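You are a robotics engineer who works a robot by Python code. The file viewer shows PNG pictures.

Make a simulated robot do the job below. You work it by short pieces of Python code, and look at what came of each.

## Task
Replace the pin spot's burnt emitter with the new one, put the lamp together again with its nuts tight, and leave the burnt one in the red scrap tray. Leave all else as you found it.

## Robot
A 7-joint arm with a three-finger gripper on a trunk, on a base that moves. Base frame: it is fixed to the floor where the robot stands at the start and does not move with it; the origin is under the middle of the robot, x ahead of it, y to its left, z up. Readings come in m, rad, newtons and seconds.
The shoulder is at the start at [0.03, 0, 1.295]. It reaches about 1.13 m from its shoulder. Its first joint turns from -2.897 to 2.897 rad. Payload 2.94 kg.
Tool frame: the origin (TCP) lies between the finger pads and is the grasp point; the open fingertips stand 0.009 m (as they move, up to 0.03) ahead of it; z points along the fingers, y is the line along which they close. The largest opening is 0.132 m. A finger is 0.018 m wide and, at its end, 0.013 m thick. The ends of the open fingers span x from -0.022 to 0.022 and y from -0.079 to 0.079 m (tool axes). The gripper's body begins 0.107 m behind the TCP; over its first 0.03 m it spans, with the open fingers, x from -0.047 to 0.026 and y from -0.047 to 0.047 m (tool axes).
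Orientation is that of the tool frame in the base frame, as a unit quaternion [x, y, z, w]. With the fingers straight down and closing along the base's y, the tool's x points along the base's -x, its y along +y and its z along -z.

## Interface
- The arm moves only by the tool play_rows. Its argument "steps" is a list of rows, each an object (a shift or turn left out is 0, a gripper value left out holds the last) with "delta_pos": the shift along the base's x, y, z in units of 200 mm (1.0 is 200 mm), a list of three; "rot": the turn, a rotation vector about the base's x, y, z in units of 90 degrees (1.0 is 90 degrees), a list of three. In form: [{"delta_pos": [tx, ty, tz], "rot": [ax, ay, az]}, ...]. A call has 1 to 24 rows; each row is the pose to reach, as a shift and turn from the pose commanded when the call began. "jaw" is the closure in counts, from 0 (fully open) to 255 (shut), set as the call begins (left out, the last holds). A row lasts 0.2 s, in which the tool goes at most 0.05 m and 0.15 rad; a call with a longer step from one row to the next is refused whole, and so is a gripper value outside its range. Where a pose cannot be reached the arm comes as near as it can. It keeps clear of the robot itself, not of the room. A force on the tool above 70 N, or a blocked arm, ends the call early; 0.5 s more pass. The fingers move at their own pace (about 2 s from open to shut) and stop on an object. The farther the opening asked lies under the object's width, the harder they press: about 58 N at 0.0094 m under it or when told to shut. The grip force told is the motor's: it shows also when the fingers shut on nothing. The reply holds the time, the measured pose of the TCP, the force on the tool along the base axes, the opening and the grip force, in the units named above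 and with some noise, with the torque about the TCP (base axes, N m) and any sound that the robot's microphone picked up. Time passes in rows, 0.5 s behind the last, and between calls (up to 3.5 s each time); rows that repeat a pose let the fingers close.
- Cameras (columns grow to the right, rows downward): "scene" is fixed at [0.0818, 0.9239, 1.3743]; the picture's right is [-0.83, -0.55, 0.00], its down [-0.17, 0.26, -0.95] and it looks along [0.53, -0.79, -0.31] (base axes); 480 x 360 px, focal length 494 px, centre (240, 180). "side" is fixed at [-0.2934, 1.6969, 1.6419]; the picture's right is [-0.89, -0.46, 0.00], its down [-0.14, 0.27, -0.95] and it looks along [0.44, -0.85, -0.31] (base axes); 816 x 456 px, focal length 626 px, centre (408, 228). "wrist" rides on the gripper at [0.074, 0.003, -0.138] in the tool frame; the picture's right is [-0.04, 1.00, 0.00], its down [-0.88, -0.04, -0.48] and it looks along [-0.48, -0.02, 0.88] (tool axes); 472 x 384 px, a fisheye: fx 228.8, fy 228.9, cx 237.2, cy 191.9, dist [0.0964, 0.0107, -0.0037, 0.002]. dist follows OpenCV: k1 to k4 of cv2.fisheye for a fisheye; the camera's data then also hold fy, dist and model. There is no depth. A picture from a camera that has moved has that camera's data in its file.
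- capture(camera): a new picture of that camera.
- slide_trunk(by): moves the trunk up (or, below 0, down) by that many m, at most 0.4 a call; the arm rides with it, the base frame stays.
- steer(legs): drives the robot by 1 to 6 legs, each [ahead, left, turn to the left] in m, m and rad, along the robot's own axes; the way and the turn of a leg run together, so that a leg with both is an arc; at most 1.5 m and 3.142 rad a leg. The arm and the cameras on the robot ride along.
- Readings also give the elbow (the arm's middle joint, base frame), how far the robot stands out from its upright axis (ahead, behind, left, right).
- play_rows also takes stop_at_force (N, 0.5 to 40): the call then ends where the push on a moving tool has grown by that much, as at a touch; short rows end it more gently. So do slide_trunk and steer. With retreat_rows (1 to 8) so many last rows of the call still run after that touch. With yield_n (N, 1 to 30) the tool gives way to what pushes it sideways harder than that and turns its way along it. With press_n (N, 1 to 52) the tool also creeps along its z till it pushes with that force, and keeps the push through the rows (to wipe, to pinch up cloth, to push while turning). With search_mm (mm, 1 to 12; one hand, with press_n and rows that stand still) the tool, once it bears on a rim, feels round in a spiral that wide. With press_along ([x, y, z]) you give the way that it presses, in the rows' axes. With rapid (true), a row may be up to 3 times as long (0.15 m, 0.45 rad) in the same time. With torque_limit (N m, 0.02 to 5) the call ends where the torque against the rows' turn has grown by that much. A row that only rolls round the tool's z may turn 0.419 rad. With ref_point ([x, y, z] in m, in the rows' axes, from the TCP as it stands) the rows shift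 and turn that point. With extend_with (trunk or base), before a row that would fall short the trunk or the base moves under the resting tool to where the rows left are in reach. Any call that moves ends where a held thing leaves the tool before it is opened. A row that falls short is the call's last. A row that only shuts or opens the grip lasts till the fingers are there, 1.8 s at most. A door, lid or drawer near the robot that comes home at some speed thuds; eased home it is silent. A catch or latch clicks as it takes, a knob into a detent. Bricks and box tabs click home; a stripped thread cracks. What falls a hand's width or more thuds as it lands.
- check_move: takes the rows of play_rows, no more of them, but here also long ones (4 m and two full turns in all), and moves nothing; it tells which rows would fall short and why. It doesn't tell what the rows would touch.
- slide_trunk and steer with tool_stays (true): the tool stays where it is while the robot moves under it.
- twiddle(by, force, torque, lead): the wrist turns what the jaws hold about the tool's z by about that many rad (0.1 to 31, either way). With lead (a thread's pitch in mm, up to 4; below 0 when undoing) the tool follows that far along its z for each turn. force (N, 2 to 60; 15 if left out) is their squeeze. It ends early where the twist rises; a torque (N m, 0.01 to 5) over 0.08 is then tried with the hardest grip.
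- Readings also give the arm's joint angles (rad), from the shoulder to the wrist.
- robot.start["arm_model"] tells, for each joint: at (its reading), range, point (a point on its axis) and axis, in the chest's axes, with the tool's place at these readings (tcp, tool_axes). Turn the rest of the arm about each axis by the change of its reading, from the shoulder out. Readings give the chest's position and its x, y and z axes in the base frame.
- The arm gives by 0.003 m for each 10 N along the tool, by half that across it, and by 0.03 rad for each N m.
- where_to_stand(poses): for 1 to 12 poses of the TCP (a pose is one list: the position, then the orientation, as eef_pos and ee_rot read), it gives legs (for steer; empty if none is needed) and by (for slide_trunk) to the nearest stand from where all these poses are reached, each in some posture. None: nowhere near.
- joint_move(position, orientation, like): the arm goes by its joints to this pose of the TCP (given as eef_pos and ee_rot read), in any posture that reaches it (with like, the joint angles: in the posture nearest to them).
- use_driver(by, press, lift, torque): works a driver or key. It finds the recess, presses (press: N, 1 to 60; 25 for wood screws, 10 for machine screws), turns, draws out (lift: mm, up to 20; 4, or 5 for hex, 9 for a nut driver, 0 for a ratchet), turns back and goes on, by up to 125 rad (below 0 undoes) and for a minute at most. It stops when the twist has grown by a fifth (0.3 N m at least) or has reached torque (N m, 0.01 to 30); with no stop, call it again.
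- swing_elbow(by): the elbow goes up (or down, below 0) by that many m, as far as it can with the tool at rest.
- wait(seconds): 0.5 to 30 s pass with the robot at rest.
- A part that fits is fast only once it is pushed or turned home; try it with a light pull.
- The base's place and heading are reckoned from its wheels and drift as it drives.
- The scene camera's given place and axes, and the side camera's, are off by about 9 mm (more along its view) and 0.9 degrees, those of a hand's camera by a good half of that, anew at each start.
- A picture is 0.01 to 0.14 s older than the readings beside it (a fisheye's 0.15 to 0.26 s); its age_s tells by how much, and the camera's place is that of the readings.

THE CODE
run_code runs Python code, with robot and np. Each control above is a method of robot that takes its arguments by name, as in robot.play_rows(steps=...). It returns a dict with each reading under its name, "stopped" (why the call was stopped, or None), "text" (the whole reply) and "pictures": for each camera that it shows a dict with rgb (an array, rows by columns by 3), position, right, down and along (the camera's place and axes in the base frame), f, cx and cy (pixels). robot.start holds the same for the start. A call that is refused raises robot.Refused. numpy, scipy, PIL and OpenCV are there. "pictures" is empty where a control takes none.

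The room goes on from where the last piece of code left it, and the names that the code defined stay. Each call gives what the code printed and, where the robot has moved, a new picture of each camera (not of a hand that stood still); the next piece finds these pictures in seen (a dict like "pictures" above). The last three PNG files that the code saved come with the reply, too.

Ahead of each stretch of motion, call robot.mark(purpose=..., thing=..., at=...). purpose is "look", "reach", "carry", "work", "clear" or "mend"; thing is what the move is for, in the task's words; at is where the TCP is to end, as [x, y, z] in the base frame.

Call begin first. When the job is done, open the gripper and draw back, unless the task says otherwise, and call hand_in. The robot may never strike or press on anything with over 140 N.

Request:
begin()

```text
The code runs in /workdir/runs/start0.
time: 0.0
eef_pos: [0.3933, -0.3566, 1.0445]
ee_rot: [0.0, 1.0, 0.0, 0.0]
ft_force: [-0.3, 0.6, 0.3]
wrist_torque: [0.0, 0.01, 0.0]
finger_gap: 0.1322
gripper_force: 0.0
joint angles: [0.778, 0.236, 0.572, 1.747, 0.002, 0.585, -0.78]
elbow: [0.2019, -0.1717, 1.6367]
trunk travel left (down, up): [-0.358, 0.182]
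robot x, y, heading: [0.0002, 0.0017, 0.001]
stands out: [0.461, 0.27, 0.27, 0.446]
chest position: [0.0048, -0.0022, 1.2938]
chest axes: [[1.0, 0.0, -0.0033], [0.0, 1.0, 0.0018], [0.0033, -0.0018, 1.0]]
at 0 s; pictures: scene, wrist, side
```

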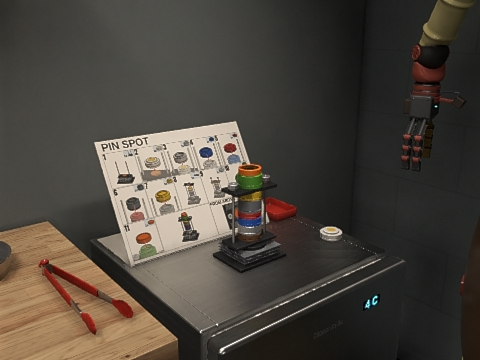

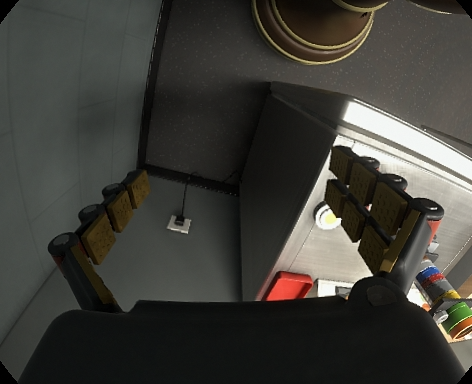

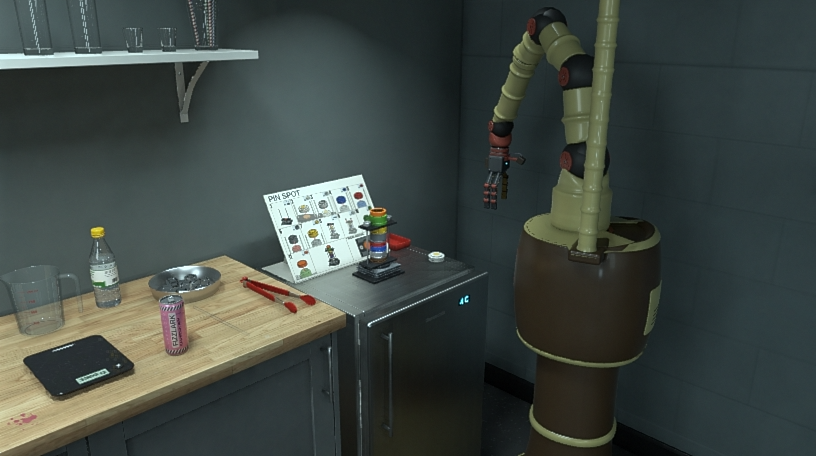

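```python
from PIL import Image
import cv2
st=robot.start
print(st.keys())
for k,v in st.items():
    if k not in('pictures','text'): print(k,v)
for k,p in st['pictures'].items():
    print(k,{a:b for a,b in p.items() if a!='rgb'})
def crop(p,box,s,name):
    im=Image.fromarray(p['rgb'] if isinstance(p,dict) else p).crop(box)
    im=im.resize((int(im.width*s),int(im.height*s)),Image.LANCZOS); im.save(name); return im
crop(st['pictures']['scene'],(85,110,365,290),5,'a.png')
crop(st['pictures']['side'],(255,165,455,295),7,'b.png')
```

```text
dict_keys(['stopped', 'text', 'time', 'eef_pos', 'ee_rot', 'ft_force', 'wrist_torque', 'finger_gap', 'gripper_force', 'joint angles', 'elbow', 'trunk travel left (down, up)', 'robot x, y, heading', 'stands out', 'chest position', 'chest axes', 'pictures', 'arm_model'])
stopped None
time 0.0
eef_pos [0.3933, -0.3566, 1.0445]
ee_rot [0.0, 1.0, 0.0, 0.0]
ft_force [-0.3, 0.6, 0.3]
wrist_torque [0.0, 0.01, 0.0]
finger_gap 0.1322
gripper_force 0.0
joint angles [0.778, 0.236, 0.572, 1.747, 0.002, 0.585, -0.78]
elbow [0.2019, -0.1717, 1.6367]
trunk travel left (down, up) [-0.358, 0.182]
robot x, y, heading [0.0002, 0.0017, 0.001]
stands out [0.461, 0.27, 0.27, 0.446]
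chest position [0.0048, -0.0022, 1.2938]
chest axes [[1.0, 0.0, -0.0033], [0.0, 1.0, 0.0018], [0.0033, -0.0018, 1.0]]
arm_model {'at': [0.77842, 0.23544, 0.57194, 1.7476, 0.00175, 0.58434, -0.77981], 'range': [[-2.86234, 2.86234], [-1.46608, 2.05949], [-0.45379, 1.65806], [0.03491, 2.56563], [-2.86234, 2.86234], [-2.00713, 2.00713], [-3.00197, 3.00197]], 'point': [[0.0263, 0.0021, -0.1768], [0.0257, 0.0024, 0.0012], [0.0621, -0.0338, 0.2188], [0.1972, -0.1672, 0.3441], [0.2742, -0.243, 0.2574], [0.3856, -0.3526, 0.0243], [0.386, -0.3527, -0.0457]], 'axis': [[0.0033, -0.0018, -1.0], [0.7021, 0.712, 0.001], [0.7021, 0.712, 0.001], [0.7021, 0.712, 0.001], [0.3969, -0.3902, -0.8308], [0.7032, 0.711, 0.002], [0.0056, -0.0028, -1.0]], 'slides': [False, False, False, False, False, False, False], 'tcp': [0.3871, -0.3533, -0.2437], 'tool_axes': [[-1.0, -0.0001, -0.0056], [0.0, 1.0, -0.0028], [0.0056, -0.0028, -1.0]]}
scene {'position': array([0.0818, 0.9239, 1.3743]), 'right': array([-0.8323, -0.5543,  0.    ]), 'down': array([-0.1701,  0.2554, -0.9517]), 'along': array([ 0.5276, -0.7921, -0.3069]), 'f': 494.5, 'cx': 240.0, 'cy': 180.0, 'age_s': 0.076}
wrist {'position': array([ 0.3223, -0.3525,  1.1819]), 'right': array([4.45e-02, 9.99e-01, 6.00e-04]), 'down': array([ 0.8793, -0.0395,  0.4747]), 'along': array([ 0.4742, -0.0206, -0.8802]), 'f': 228.8, 'cx': 237.2, 'cy': 191.9, 'fy': 228.9, 'dist': array([ 0.0964,  0.0107, -0.0037,  0.002 ]), 'model': 'fisheye', 'age_s': 0.243}
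side {'position': array([-0.2934,  1.6969,  1.6419]), 'right': array([-0.8881, -0.4596,  0.    ]), 'down': array([-0.1407,  0.272 , -0.952 ]), 'along': array([ 0.4375, -0.8455, -0.3062]), 'f': 626.4, 'cx': 408.0, 'cy': 228.0, 'age_s': 0.061}
at 0 s; pictures: a.png, b.png
```

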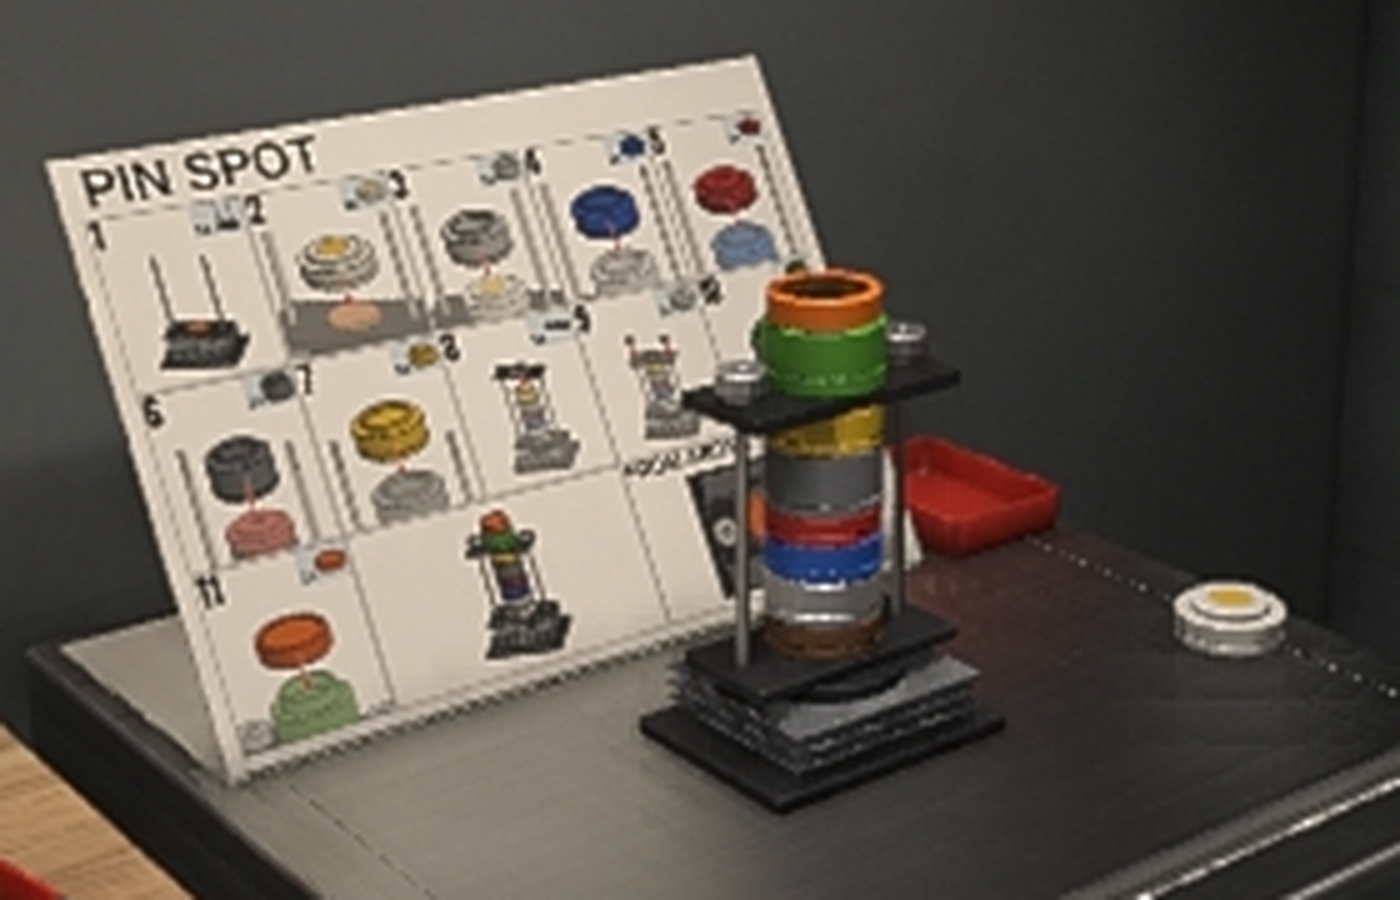

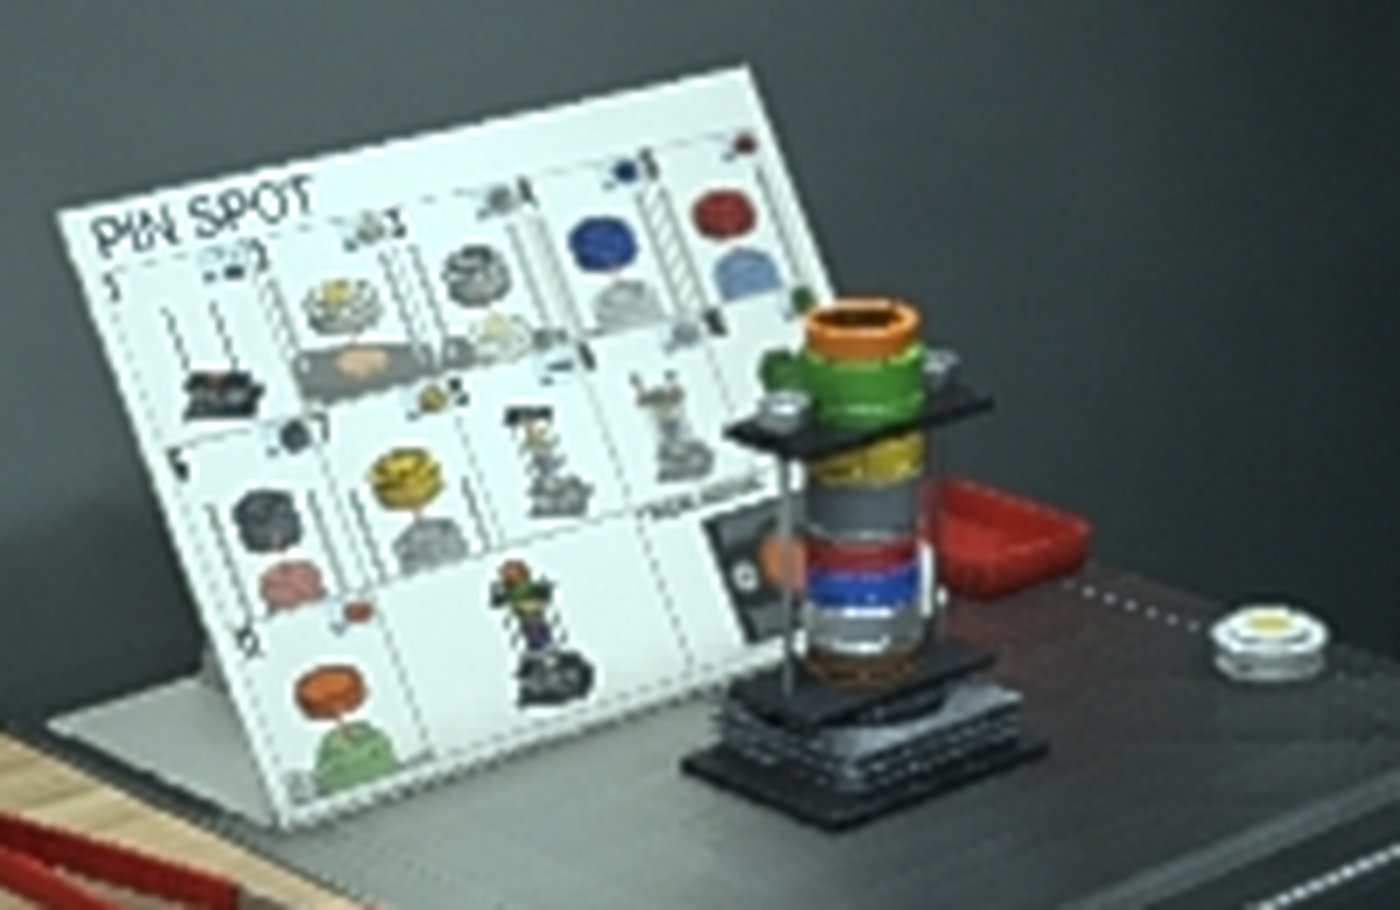

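```python
def avg(cam,n=12):
    ps=[robot.capture(camera=cam)['pictures'][cam] for i in range(n)]
    p=dict(ps[-1]); p['rgb']=np.clip(np.mean([q['rgb'].astype(float) for q in ps],0)+.5,0,255).astype(np.uint8)
    p['all']=ps
    return p
S0=avg('scene'); D0=avg('side'); W0=avg('wrist',6)
print(np.std([q['rgb'].astype(float) for q in S0['all']],0).mean())
def gam(a,g=0.7): return (255*(a/255.)**g).astype(np.uint8)
crop(gam(S0['rgb']),(205,155,305,280),10,'a.png')
crop(gam(D0['rgb']),(345,200,420,290),13,'b.png')
crop(gam(W0['rgb']),(250,170,472,350),6,'c.png')
```

```text
0.7161415695622264
at 0 s; pictures: a.png, b.png, c.png
```

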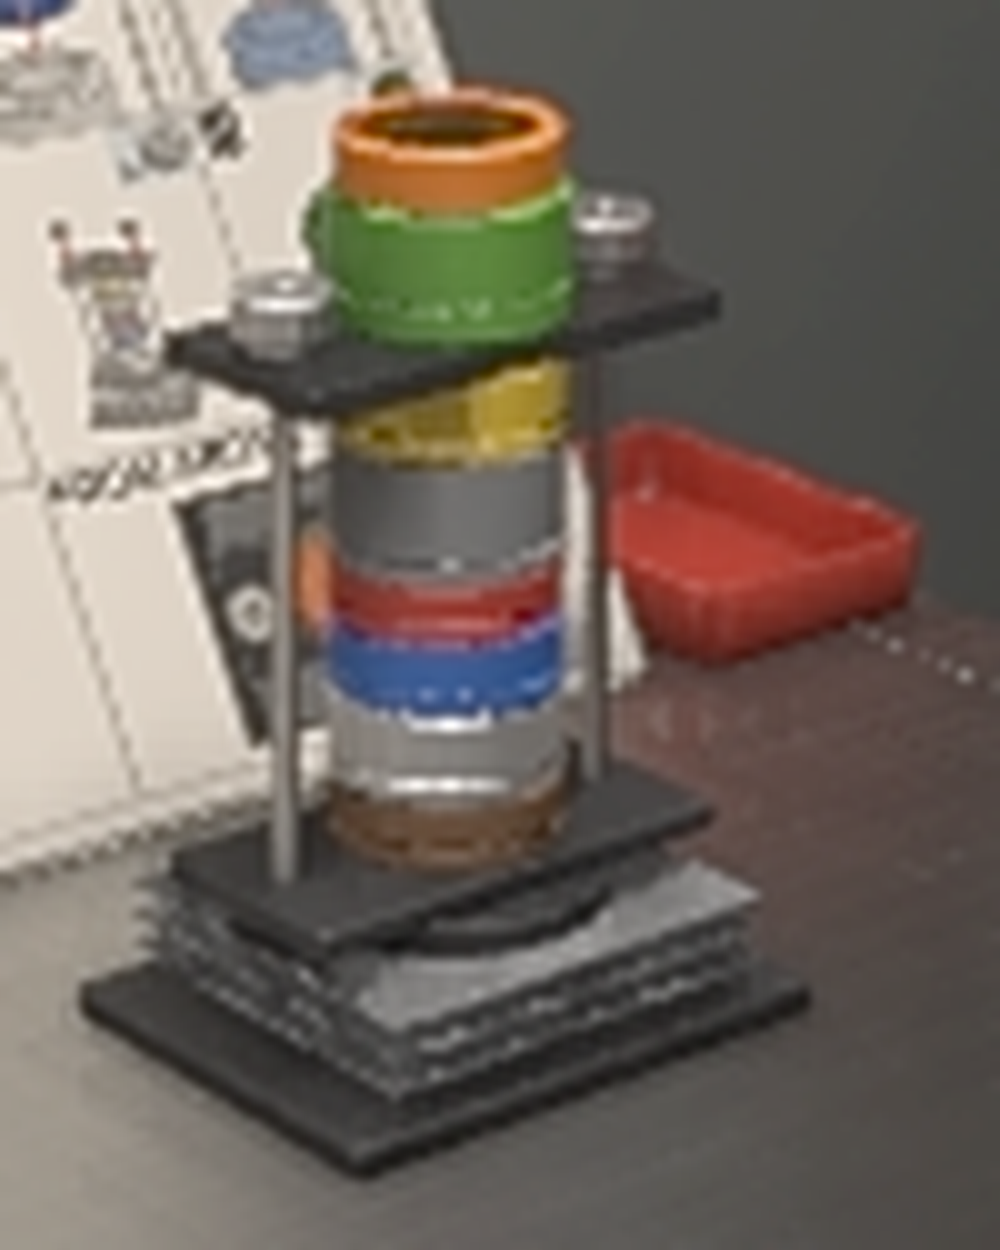

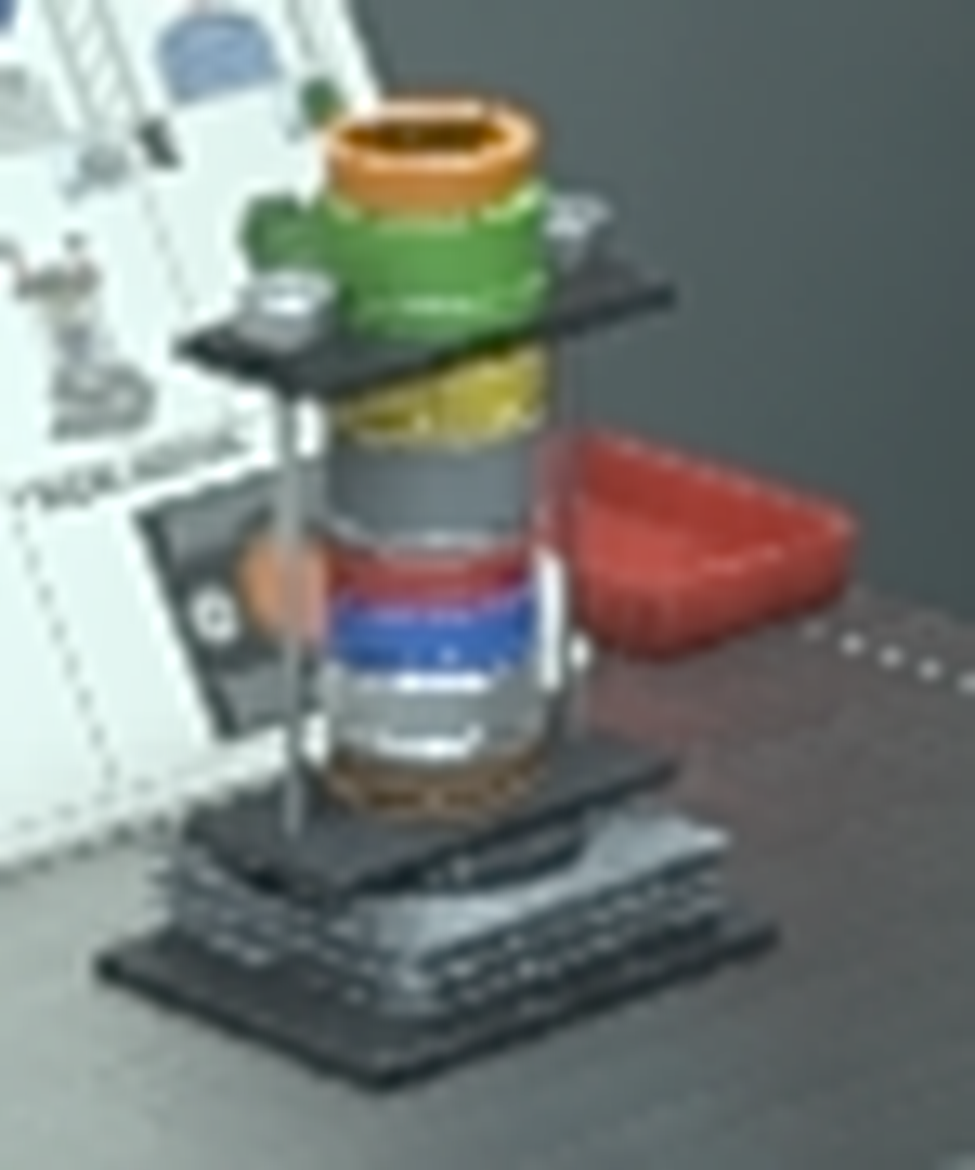

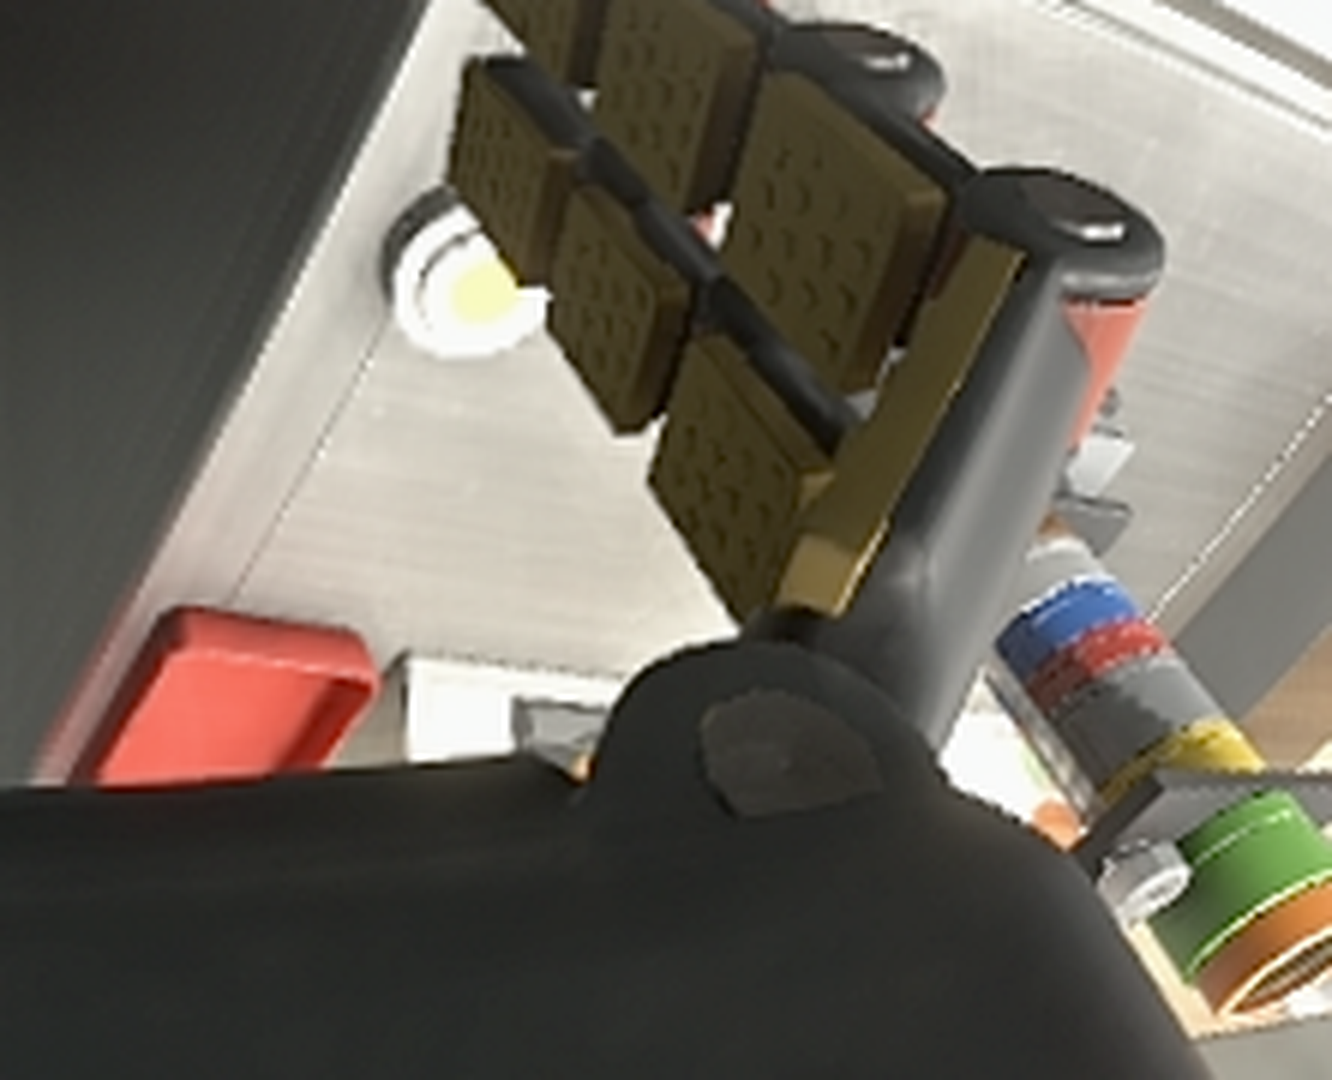

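```python
from scipy.spatial.transform import Rotation as Rot
def ray(p,u,v):
    if p.get('model')=='fisheye':
        K=np.array([[p['f'],0,p['cx']],[0,p['fy'],p['cy']],[0,0,1.]])
        x,y=cv2.fisheye.undistortPoints(np.array([[[u,v]]],float),K,np.array(p['dist'],float))[0,0]
    else: x,y=(u-p['cx'])/p['f'],(v-p['cy'])/p['f']
    d=x*np.array(p['right'])+y*np.array(p['down'])+np.array(p['along'])
    return np.array(p['position'],float),d/np.linalg.norm(d)
def proj(p,X):
    X=np.atleast_2d(np.array(X,float))-p['position']
    c=np.stack([X@p['right'],X@p['down'],X@p['along']],1)
    if p.get('model')=='fisheye':
        r=np.hypot(c[:,0],c[:,1]); th=np.arctan2(r,c[:,2]); k=p['dist']
        td=th*(1+k[0]*th**2+k[1]*th**4+k[2]*th**6+k[3]*th**8); s=td/np.maximum(r,1e-12)
        return np.stack([p['cx']+p['f']*s*c[:,0],p['cy']+p['fy']*s*c[:,1]],1)
    return np.stack([p['cx']+p['f']*c[:,0]/c[:,2],p['cy']+p['f']*c[:,1]/c[:,2]],1)
def tri(obs):
    A=np.zeros((3,3));b=np.zeros(3);rs=[]
    for p,u,v in obs:
        o,d=ray(p,u,v);M=np.eye(3)-np.outer(d,d);A+=M;b+=M@o;rs.append((o,M))
    X=np.linalg.solve(A,b)
    return X,[round(float(np.linalg.norm(M@(X-o))),4) for o,M in rs]
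def onz(p,u,v,z):
    o,d=ray(p,u,v);return o+d*(z-o[2])/d[2]
np.set_printoptions(precision=4,suppress=True,linewidth=150)
s=lambda x,y:(S0,205+x/10,155+y/10)
d=lambda x,y:(D0,345+x/13,200+y/13)
w=lambda x,y:(W0,250+x/6,170+y/6)
print('nut far',tri([s(608,212),d(572,213),w(1160,885)]))
print('nut far',tri([s(608,212),w(1160,885)]))
print('plate corner',tri([s(720,293),d(676,288),w(1157,773)]))
print('emit',tri([(S0,85+1232/5,110+598/5),(D0,255+1270/7,165+623/7),w(487,292)]))
print('tray corner',tri([s(915,525),d(855,520),w(180,612)]))
print('tray corner2',tri([s(700,590),d(640,570),w(360,640)]))
print('sheet corner',tri([s(645,665),w(405,655)]))
for z in (0.85,0.86,0.87):
    print(z,[onz(*a,z) for a in (s(85,1015),s(358,1178),s(810,1005))])
```

```text
nut far (array([ 0.6543, -0.0251,  1.0373]), [0.0148, 0.017, 0.0025])
nut far (array([ 0.6462, -0.029 ,  1.0323]), [0.0054, 0.0054])
plate corner (array([ 0.6265, -0.0301,  1.0198]), [0.0139, 0.0177, 0.004])
emit (array([ 0.5559, -0.1953,  0.8658]), [0.0176, 0.0198, 0.0025])
tray corner (array([ 0.6978, -0.2786,  0.8662]), [0.0127, 0.0241, 0.0116])
tray corner2 (array([ 0.7287, -0.2085,  0.8635]), [0.013, 0.0278, 0.015])
sheet corner (array([ 0.7283, -0.1891,  0.8443]), [0.0071, 0.0071])
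0.85 [array([0.712 , 0.0893, 0.85  ]), array([0.6156, 0.1193, 0.85  ]), array([ 0.5736, -0.0091,  0.85  ])]
0.86 [array([0.7   , 0.1052, 0.86  ]), array([0.6055, 0.1346, 0.86  ]), array([0.5643, 0.0087, 0.86  ])]
0.87 [array([0.688 , 0.1212, 0.87  ]), array([0.5953, 0.15  , 0.87  ]), array([0.5549, 0.0265, 0.87  ])]
at 0 s; pictures: none, as the robot has not moved
```

```python
for q in W0['all']: print(q['position'],q['along'],q['right'],q['age_s'])
r=robot.capture(camera='wrist'); print(r.keys()); print(r['text'])
crop(gam(S0['rgb']),(395,60,475,180),8,'a.png')
crop(gam(D0['rgb']),(470,110,535,215),9,'b.png')
crop(W0['rgb'],(0,0,472,384),2.5,'c.png')
```

```text
[ 0.3223 -0.3525  1.1819] [ 0.4742 -0.0206 -0.8802] [0.0445 0.999  0.0006] 0.243
[ 0.3223 -0.3525  1.1819] [ 0.4742 -0.0206 -0.8802] [0.0445 0.999  0.0006] 0.243
[ 0.3223 -0.3525  1.1819] [ 0.4742 -0.0206 -0.8802] [0.0445 0.999  0.0006] 0.243
[ 0.3223 -0.3525  1.1819] [ 0.4742 -0.0206 -0.8802] [0.0445 0.999  0.0006] 0.243
[ 0.3223 -0.3525  1.1819] [ 0.4742 -0.0206 -0.8802] [0.0445 0.999  0.0006] 0.243
[ 0.3223 -0.3525  1.1819] [ 0.4742 -0.0206 -0.8802] [0.0445 0.999  0.0006] 0.243
dict_keys(['stopped', 'text', 'taken', 'pictures'])
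taken
at 0 s; pictures: a.png, b.png, c.png
```

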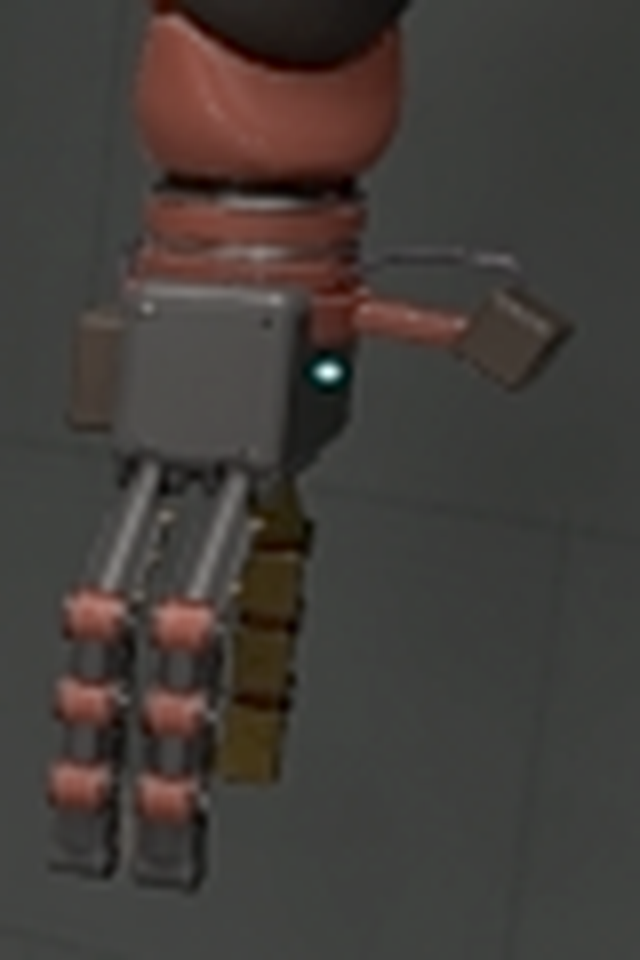

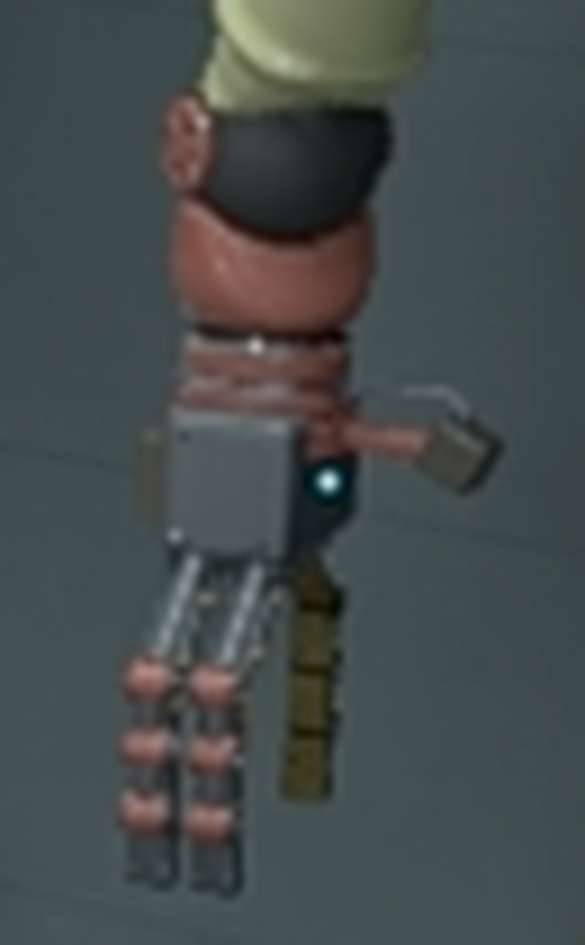

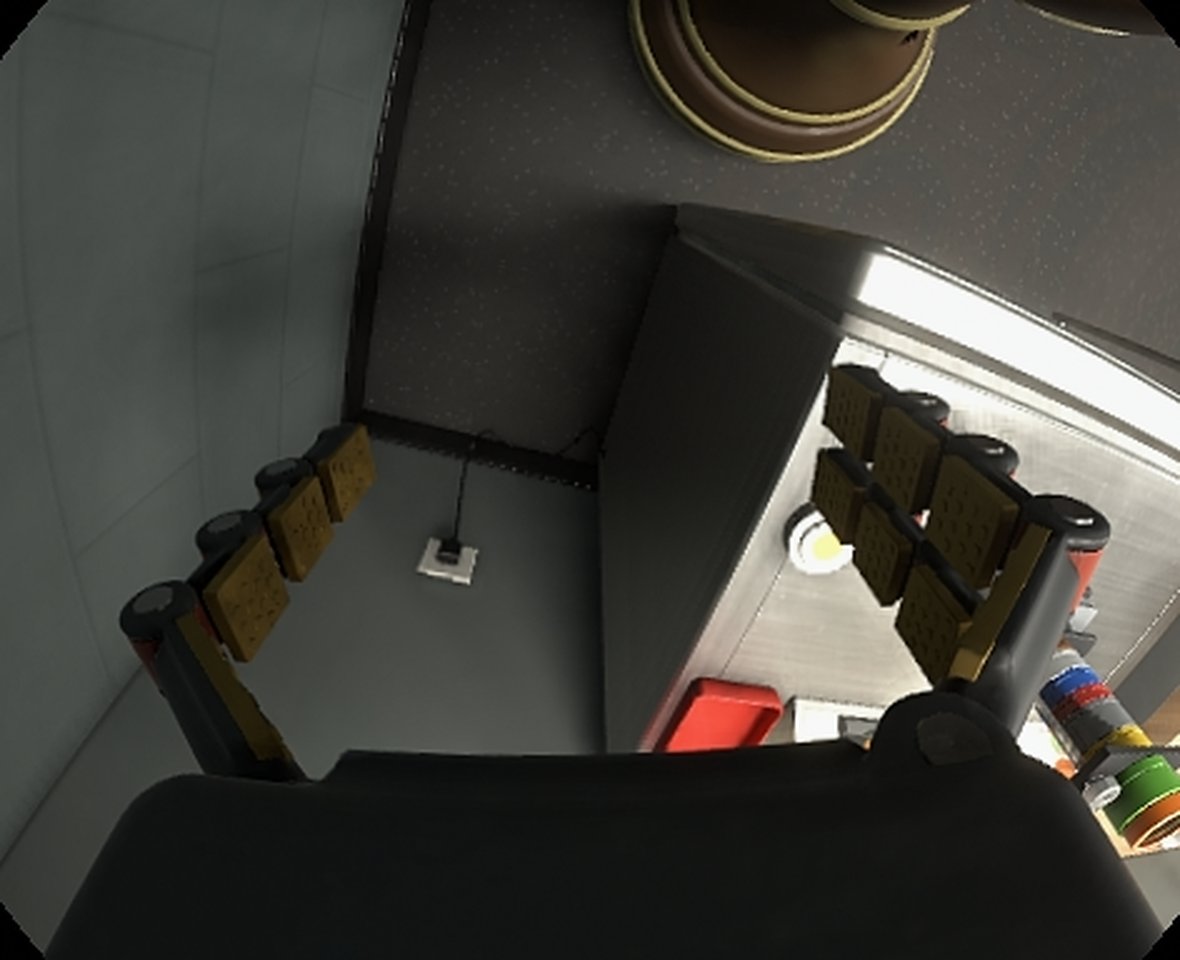

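```python
from scipy.spatial.transform import Slerp
import pickle
RD=Rot.from_quat([0,1,0,0])
def Ryaw(deg): return Rot.from_euler('z',deg,degrees=True)*RD
class St: pass
G=St(); G.p=np.array(st['eef_pos'],float); G.R=RD; G.log=[]; G.views=[]; G.last=st
def yaw_of(R):
    v=R.apply([0,1,0]); return np.degrees(np.arctan2(-v[0],v[1]))
def path(wps,vmax=0.04,wmax=0.13,blend=0.02,ease=True,minrows=1):
    # wps: list of (p,R); rounded corners, eased timing; returns poses
    P=[G.p]+[np.array(w[0],float) for w in wps]; Rs=[G.R]+[w[1] for w in wps]
    seg=[max(np.linalg.norm(P[i+1]-P[i])/vmax,(Rs[i+1]*Rs[i].inv()).magnitude()/wmax,1e-6) for i in range(len(wps))]
    T=np.r_[0,np.cumsum(seg)]; sl=Slerp(T,Rot.concatenate(Rs)); P=np.array(P)
    L=T[-1]
    if ease and L>2.0:
        n=int(np.ceil(L+1.2)); w=np.ones(n); w[0]=0.5; w[-1]=0.3
        if n>5: w[-2]=0.75; 
        while w.sum()<L: w=np.insert(w,1,1.0)
    else:
        w=np.ones(max(minrows,int(np.ceil(L-1e-6))))
    ts=np.minimum(np.cumsum(w)/w.sum()*L,L)
    out=[]
    for t in ts:
        out.append((np.array([np.interp(t,T,P[:,k]) for k in range(3)]),sl(t)))
    return out
def rows_of(poses):
    return [{'delta_pos':((p-G.p)/0.2).tolist(),'rot':((R*G.R.inv()).as_rotvec()/(np.pi/2)).tolist()} for p,R in poses]
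def show(r):
    R=Rot.from_quat(r['ee_rot'])
    print('t',r['time'],'p',r['eef_pos'],'cmd',G.p,'yaw %.2f'%yaw_of(R),'z',R.apply([0,0,1]),'F',r['ft_force'],'T',r['wrist_torque'],'gap',r['finger_gap'],'gf',r['gripper_force'],'| stop:',r['stopped'])
    for k in r:
        if k not in st and k!='pictures': print('  ',k,r[k])
def play(poses,**kw):
    r=robot.play_rows(steps=rows_of(poses),**kw)
    if r['stopped'] is None and 'press_n' not in kw and 'yield_n' not in kw:
        G.p,G.R=poses[-1][0].copy(),poses[-1][1]
    else:
        G.p=np.array(r['eef_pos'],float); G.R=Rot.from_quat(r['ee_rot'])
    G.last=r; G.log.append({k:v for k,v in r.items() if k!='pictures'}); show(r); return r
def go(wps,vmax=0.04,wmax=0.13,hold=0,ease=True,**kw):
    ps=path(wps,vmax,wmax,ease=ease); ps+= [ps[-1]]*hold
    assert len(ps)<=24,len(ps)
    return play(ps,**kw)
def snap(n=4,cams=('wrist',)):
    v={c:avg(c,n) for c in cams}
    for c in v: v[c].pop('all')
    v['r']={k:x for k,x in G.last.items() if k!='pictures'}; v['cmd']=(G.p.copy(),G.R); G.views.append(v); print('view',len(G.views)-1); return v
G.views.append({'wrist':W0,'scene':S0,'side':D0,'r':st,'cmd':(G.p.copy(),G.R)})
tgt=[0.56,-0.06,1.16]
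robot.mark(purpose='reach',thing='green ring of the pin spot',at=tgt)
r=go([(tgt,Ryaw(-18))]); print(r['text'])
v=snap(cams=('wrist','scene','side')); crop(v['wrist'],(0,0,472,384),3,'a.png')
print({a:b for a,b in v['wrist'].items() if a!='rgb'})
```

```text
t 3.5 p [0.5595, -0.0596, 1.161] cmd [ 0.56 -0.06  1.16] yaw -17.72 z [-0.0006 -0.004  -1.    ] F [0.4, -0.6, 0.7] T [0.03, 0.0, 0.04] gap 0.1322 gf 0.0 | stop: None
   joints allow a turn about the tool's z of [2.793, -3.142]
time: 3.5
eef_pos: [0.5595, -0.0596, 1.161]
ee_rot: [0.154, 0.988, -0.002, 0.0]
ft_force: [0.4, -0.6, 0.7]
wrist_torque: [0.03, 0.0, 0.04]
finger_gap: 0.1322
gripper_force: 0.0
joint angles: [0.115, 0.145, 0.456, 1.703, 0.0, 0.834, 0.194]
elbow: [0.2206, -0.0243, 1.6765]
joints allow a turn about the tool's z of: [2.793, -3.142]
trunk travel left (down, up): [-0.358, 0.182]
robot x, y, heading: [0.0002, 0.0017, 0.001]
stands out: [0.615, 0.27, 0.272, 0.27]
chest position: [0.0068, 0.0006, 1.2942]
chest axes: [[1.0, 0.0, -0.004], [0.0, 1.0, -0.0005], [0.004, 0.0005, 1.0]]
view 1
{'position': array([ 0.491 , -0.034 ,  1.2981]), 'right': array([ 0.3457,  0.9383, -0.0009]), 'down': array([ 0.8265, -0.3041,  0.4738]), 'along': array([ 0.4444, -0.1646, -0.8806]), 'f': 228.8, 'cx': 237.2, 'cy': 191.9, 'fy': 228.9, 'dist': array([ 0.0964,  0.0107, -0.0037,  0.002 ]), 'model': 'fisheye', 'age_s': 0.247}
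at 3 s; pictures: scene, wrist, side, a.png
```

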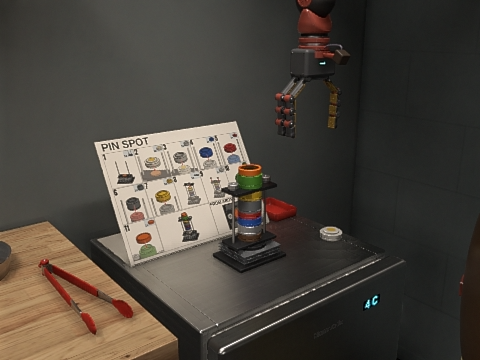

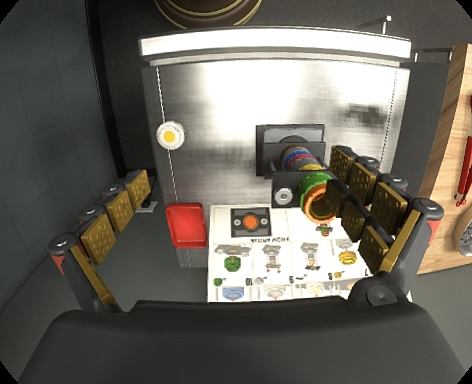

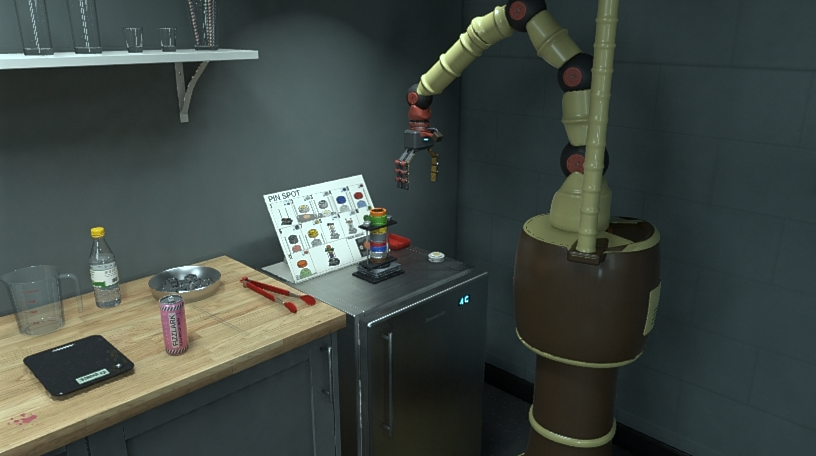

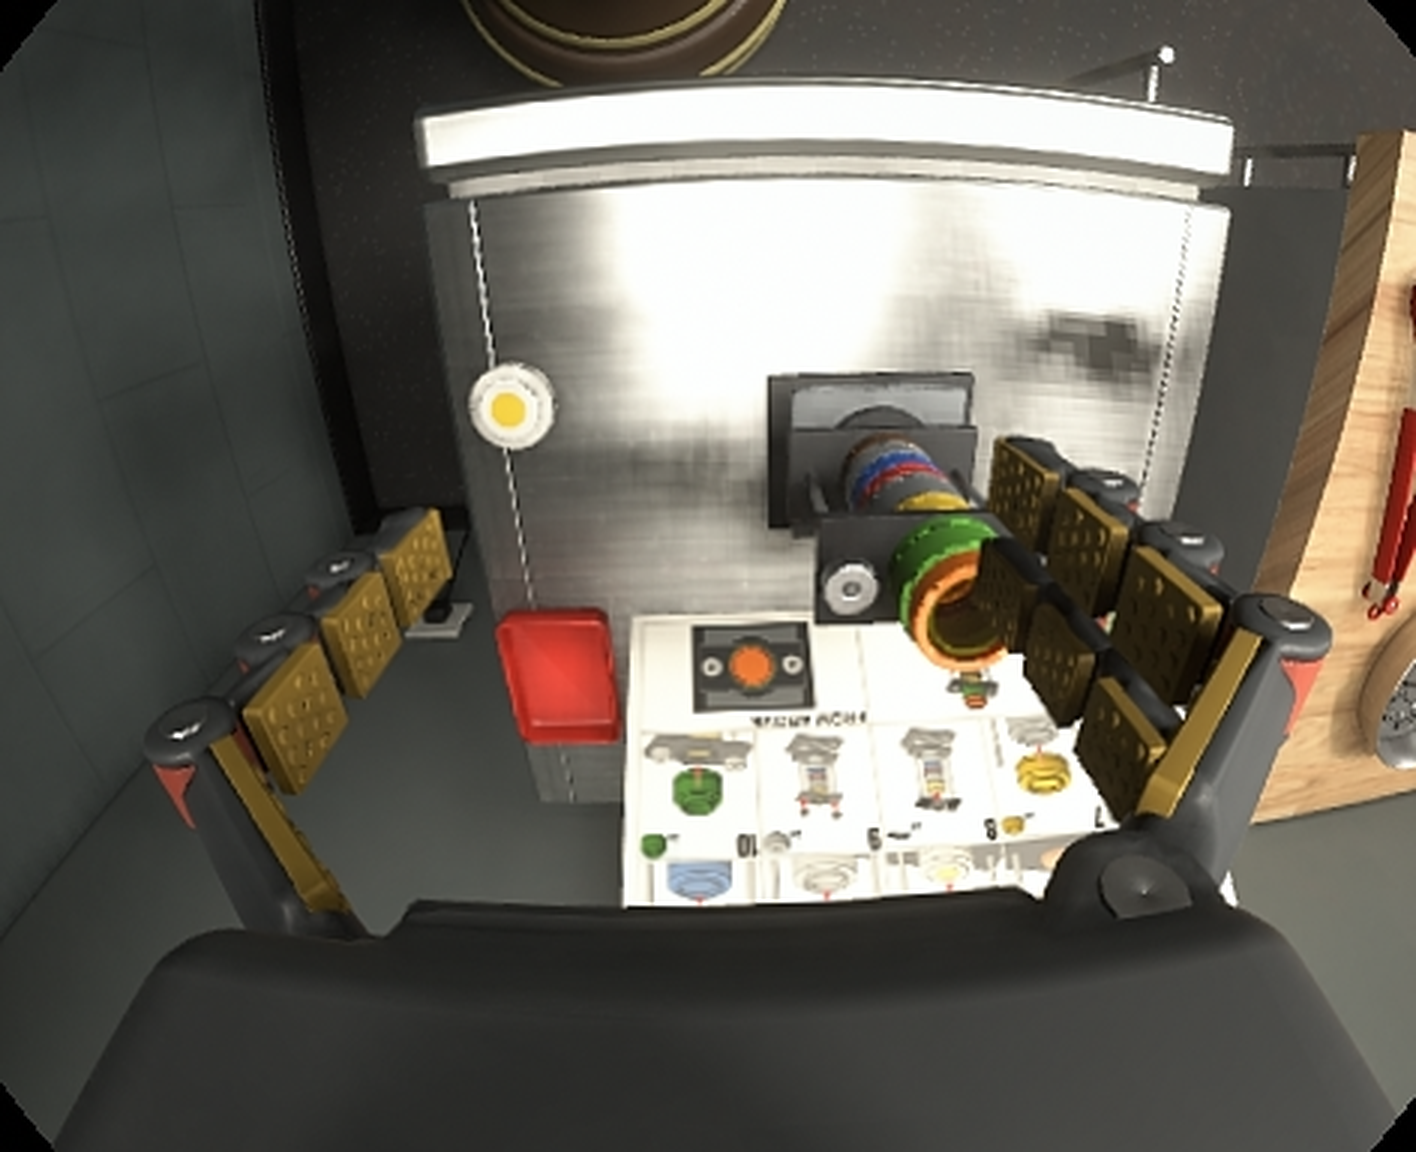

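```python
W1=v['wrist']
crop(W1,(245,115,355,230),11,'a.png')
im=Image.fromarray(W1['rgb']).crop((200,200,380,305)).rotate(180).resize((1440,840),Image.LANCZOS); im.save('b.png')
crop(W1,(145,110,215,255),8,'c.png')
```

```text
at 3 s; pictures: a.png, b.png, c.png
```

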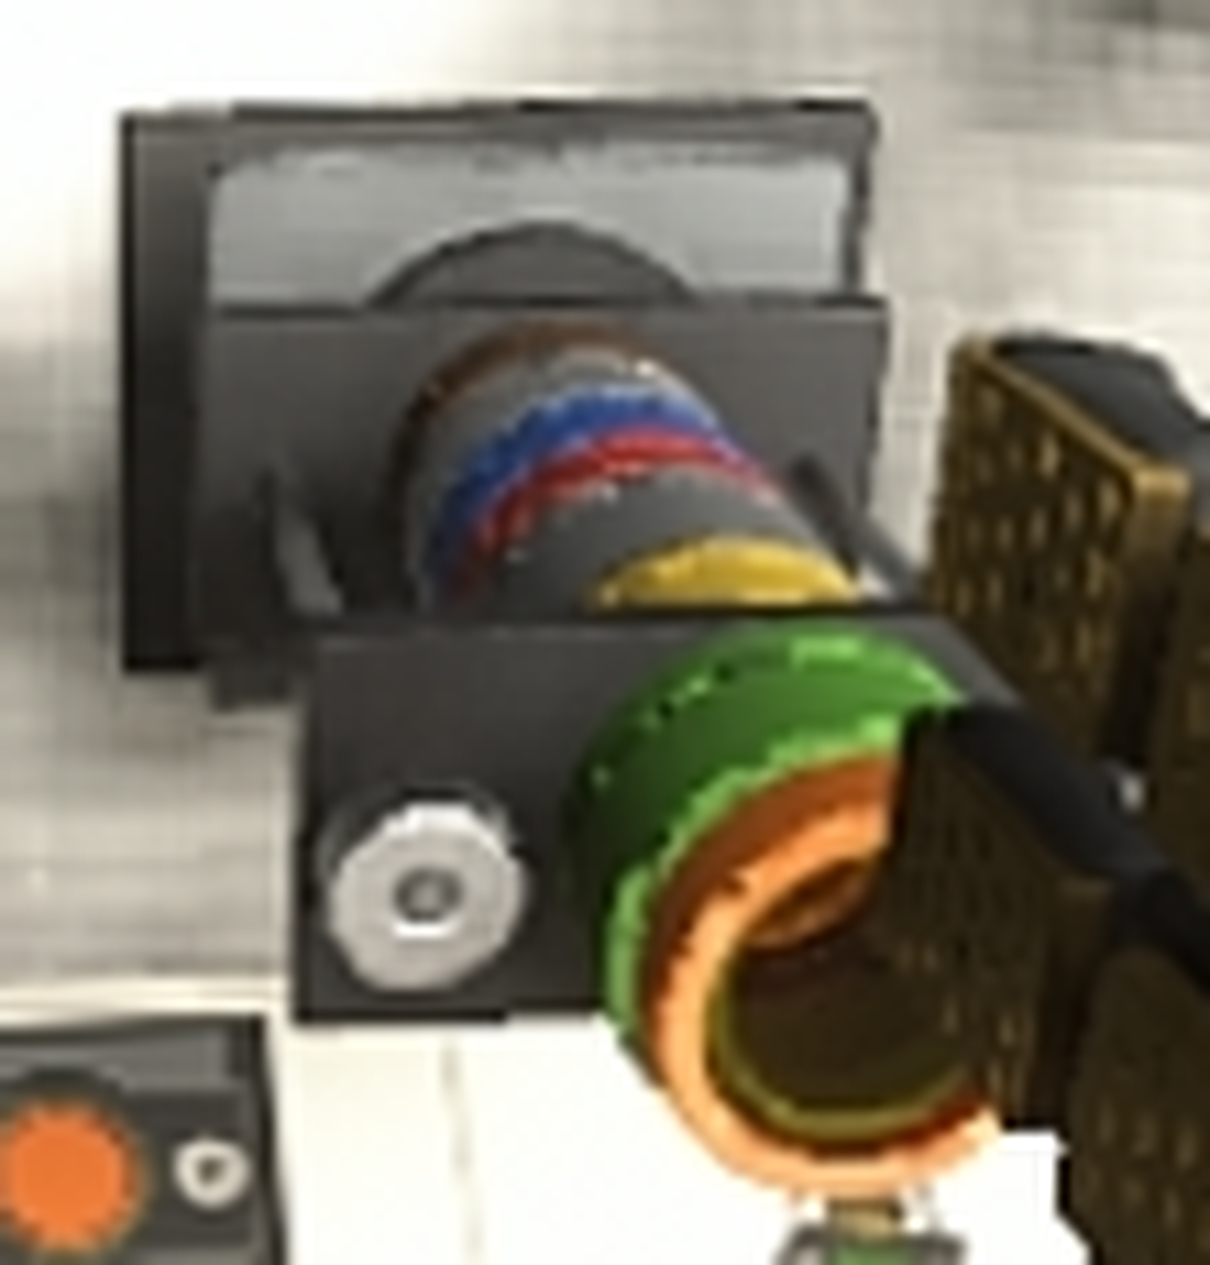

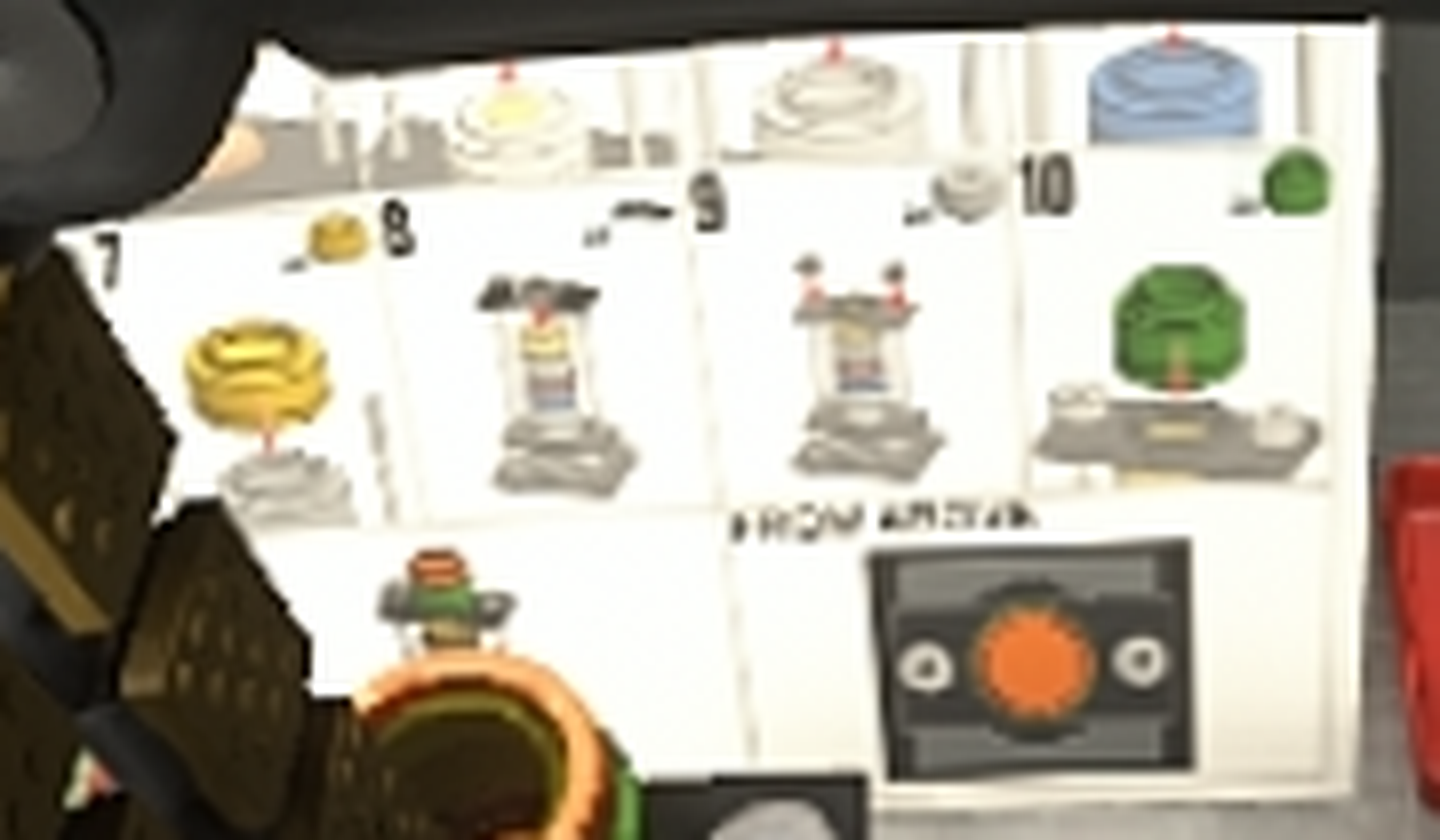

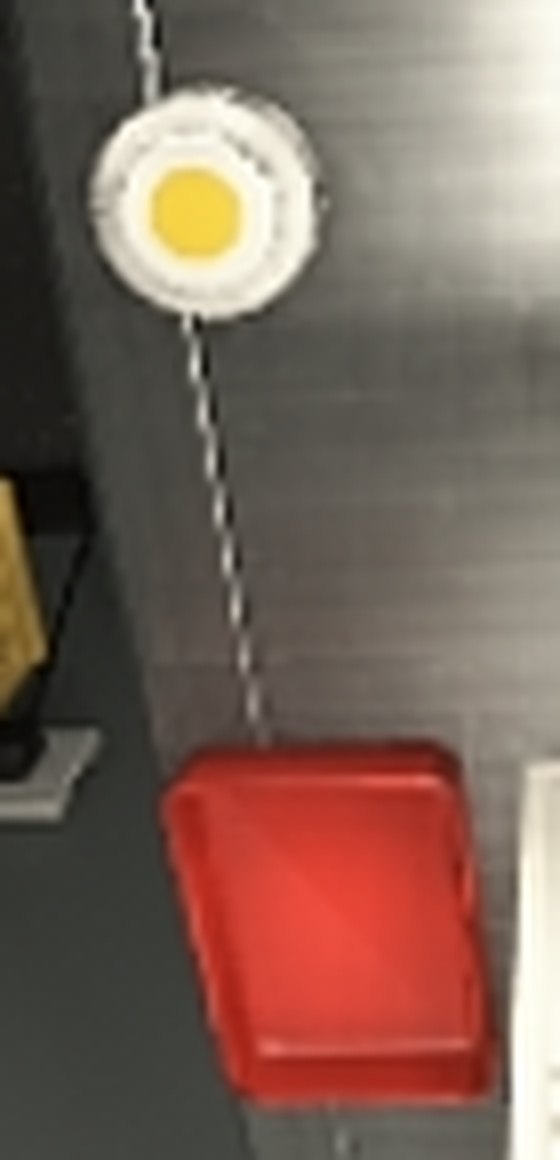

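```python
w1=lambda x,y:(W1,245+x/11-.5,115+y/11-.5)
w1c=lambda x,y:(W1,145+x/8-.5,110+y/8-.5)
w0=lambda x,y:(W0,250+x/6-.5,170+y/6-.5)
print('nut -y',tri([w1(427,895),w0(1160,885)]))
print('plate corner',tri([w1(318,640),w0(1167,783)]))
print('emit',tri([w1c(197,213),w0(487,292)]))
print('tray c',tri([w1c(180,790),w0(170,650)]),tri([w1c(450,785),w0(372,678)]))
print('sheet',tri([w1c(530,765),w0(405,655)]))
print('low plate corner',tri([w1(885,305),w0(1128,510)]))
for z in (0.85,0.86):
  print([onz(*w1(*a),z) for a in ((120,115),(875,100),(122,670))])
for z in (1.02,1.03):
  print([onz(*w1(*a),z) for a in ((318,640),(295,1022),(930,622))])
for z in (1.06,1.07):
  print([onz(*w1(*a),z) for a in ((865,995),(660,1000),(850,1195))])
```

```text
nut -y (array([ 0.6505, -0.0277,  1.0351]), [0.0, 0.0])
plate corner (array([ 0.6217, -0.0312,  1.0198]), [0.0009, 0.0009])
emit (array([ 0.5487, -0.1982,  0.8671]), [0.0025, 0.0025])
tray c (array([ 0.6965, -0.2833,  0.8646]), [0.0027, 0.0027]) (array([ 0.7213, -0.2077,  0.8645]), [0.0022, 0.0022])
sheet (array([ 0.7315, -0.1891,  0.8475]), [0.0017, 0.0017])
low plate corner (array([0.6572, 0.0818, 0.8879]), [0.0024, 0.0024])
[array([ 0.5898, -0.0328,  0.85  ]), array([0.6311, 0.1001, 0.85  ]), array([ 0.6931, -0.0668,  0.85  ])]
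[array([ 0.5876, -0.0329,  0.86  ]), array([0.628 , 0.0971, 0.86  ]), array([ 0.6886, -0.0661,  0.86  ])]
[array([ 0.6207, -0.0308,  1.02  ]), array([ 0.6721, -0.0486,  1.02  ]), array([0.6443, 0.0431, 1.02  ])]
[array([ 0.6161, -0.0309,  1.03  ]), array([ 0.6656, -0.0481,  1.03  ]), array([0.6388, 0.0403, 1.03  ])]
[array([0.6662, 0.0169, 1.06  ]), array([ 0.6581, -0.0063,  1.06  ]), array([0.6941, 0.0106, 1.06  ])]
[array([0.6588, 0.0148, 1.07  ]), array([ 0.6511, -0.0075,  1.07  ]), array([0.6856, 0.0087, 1.07  ])]
at 3 s; pictures: none, as the robot has not moved
```

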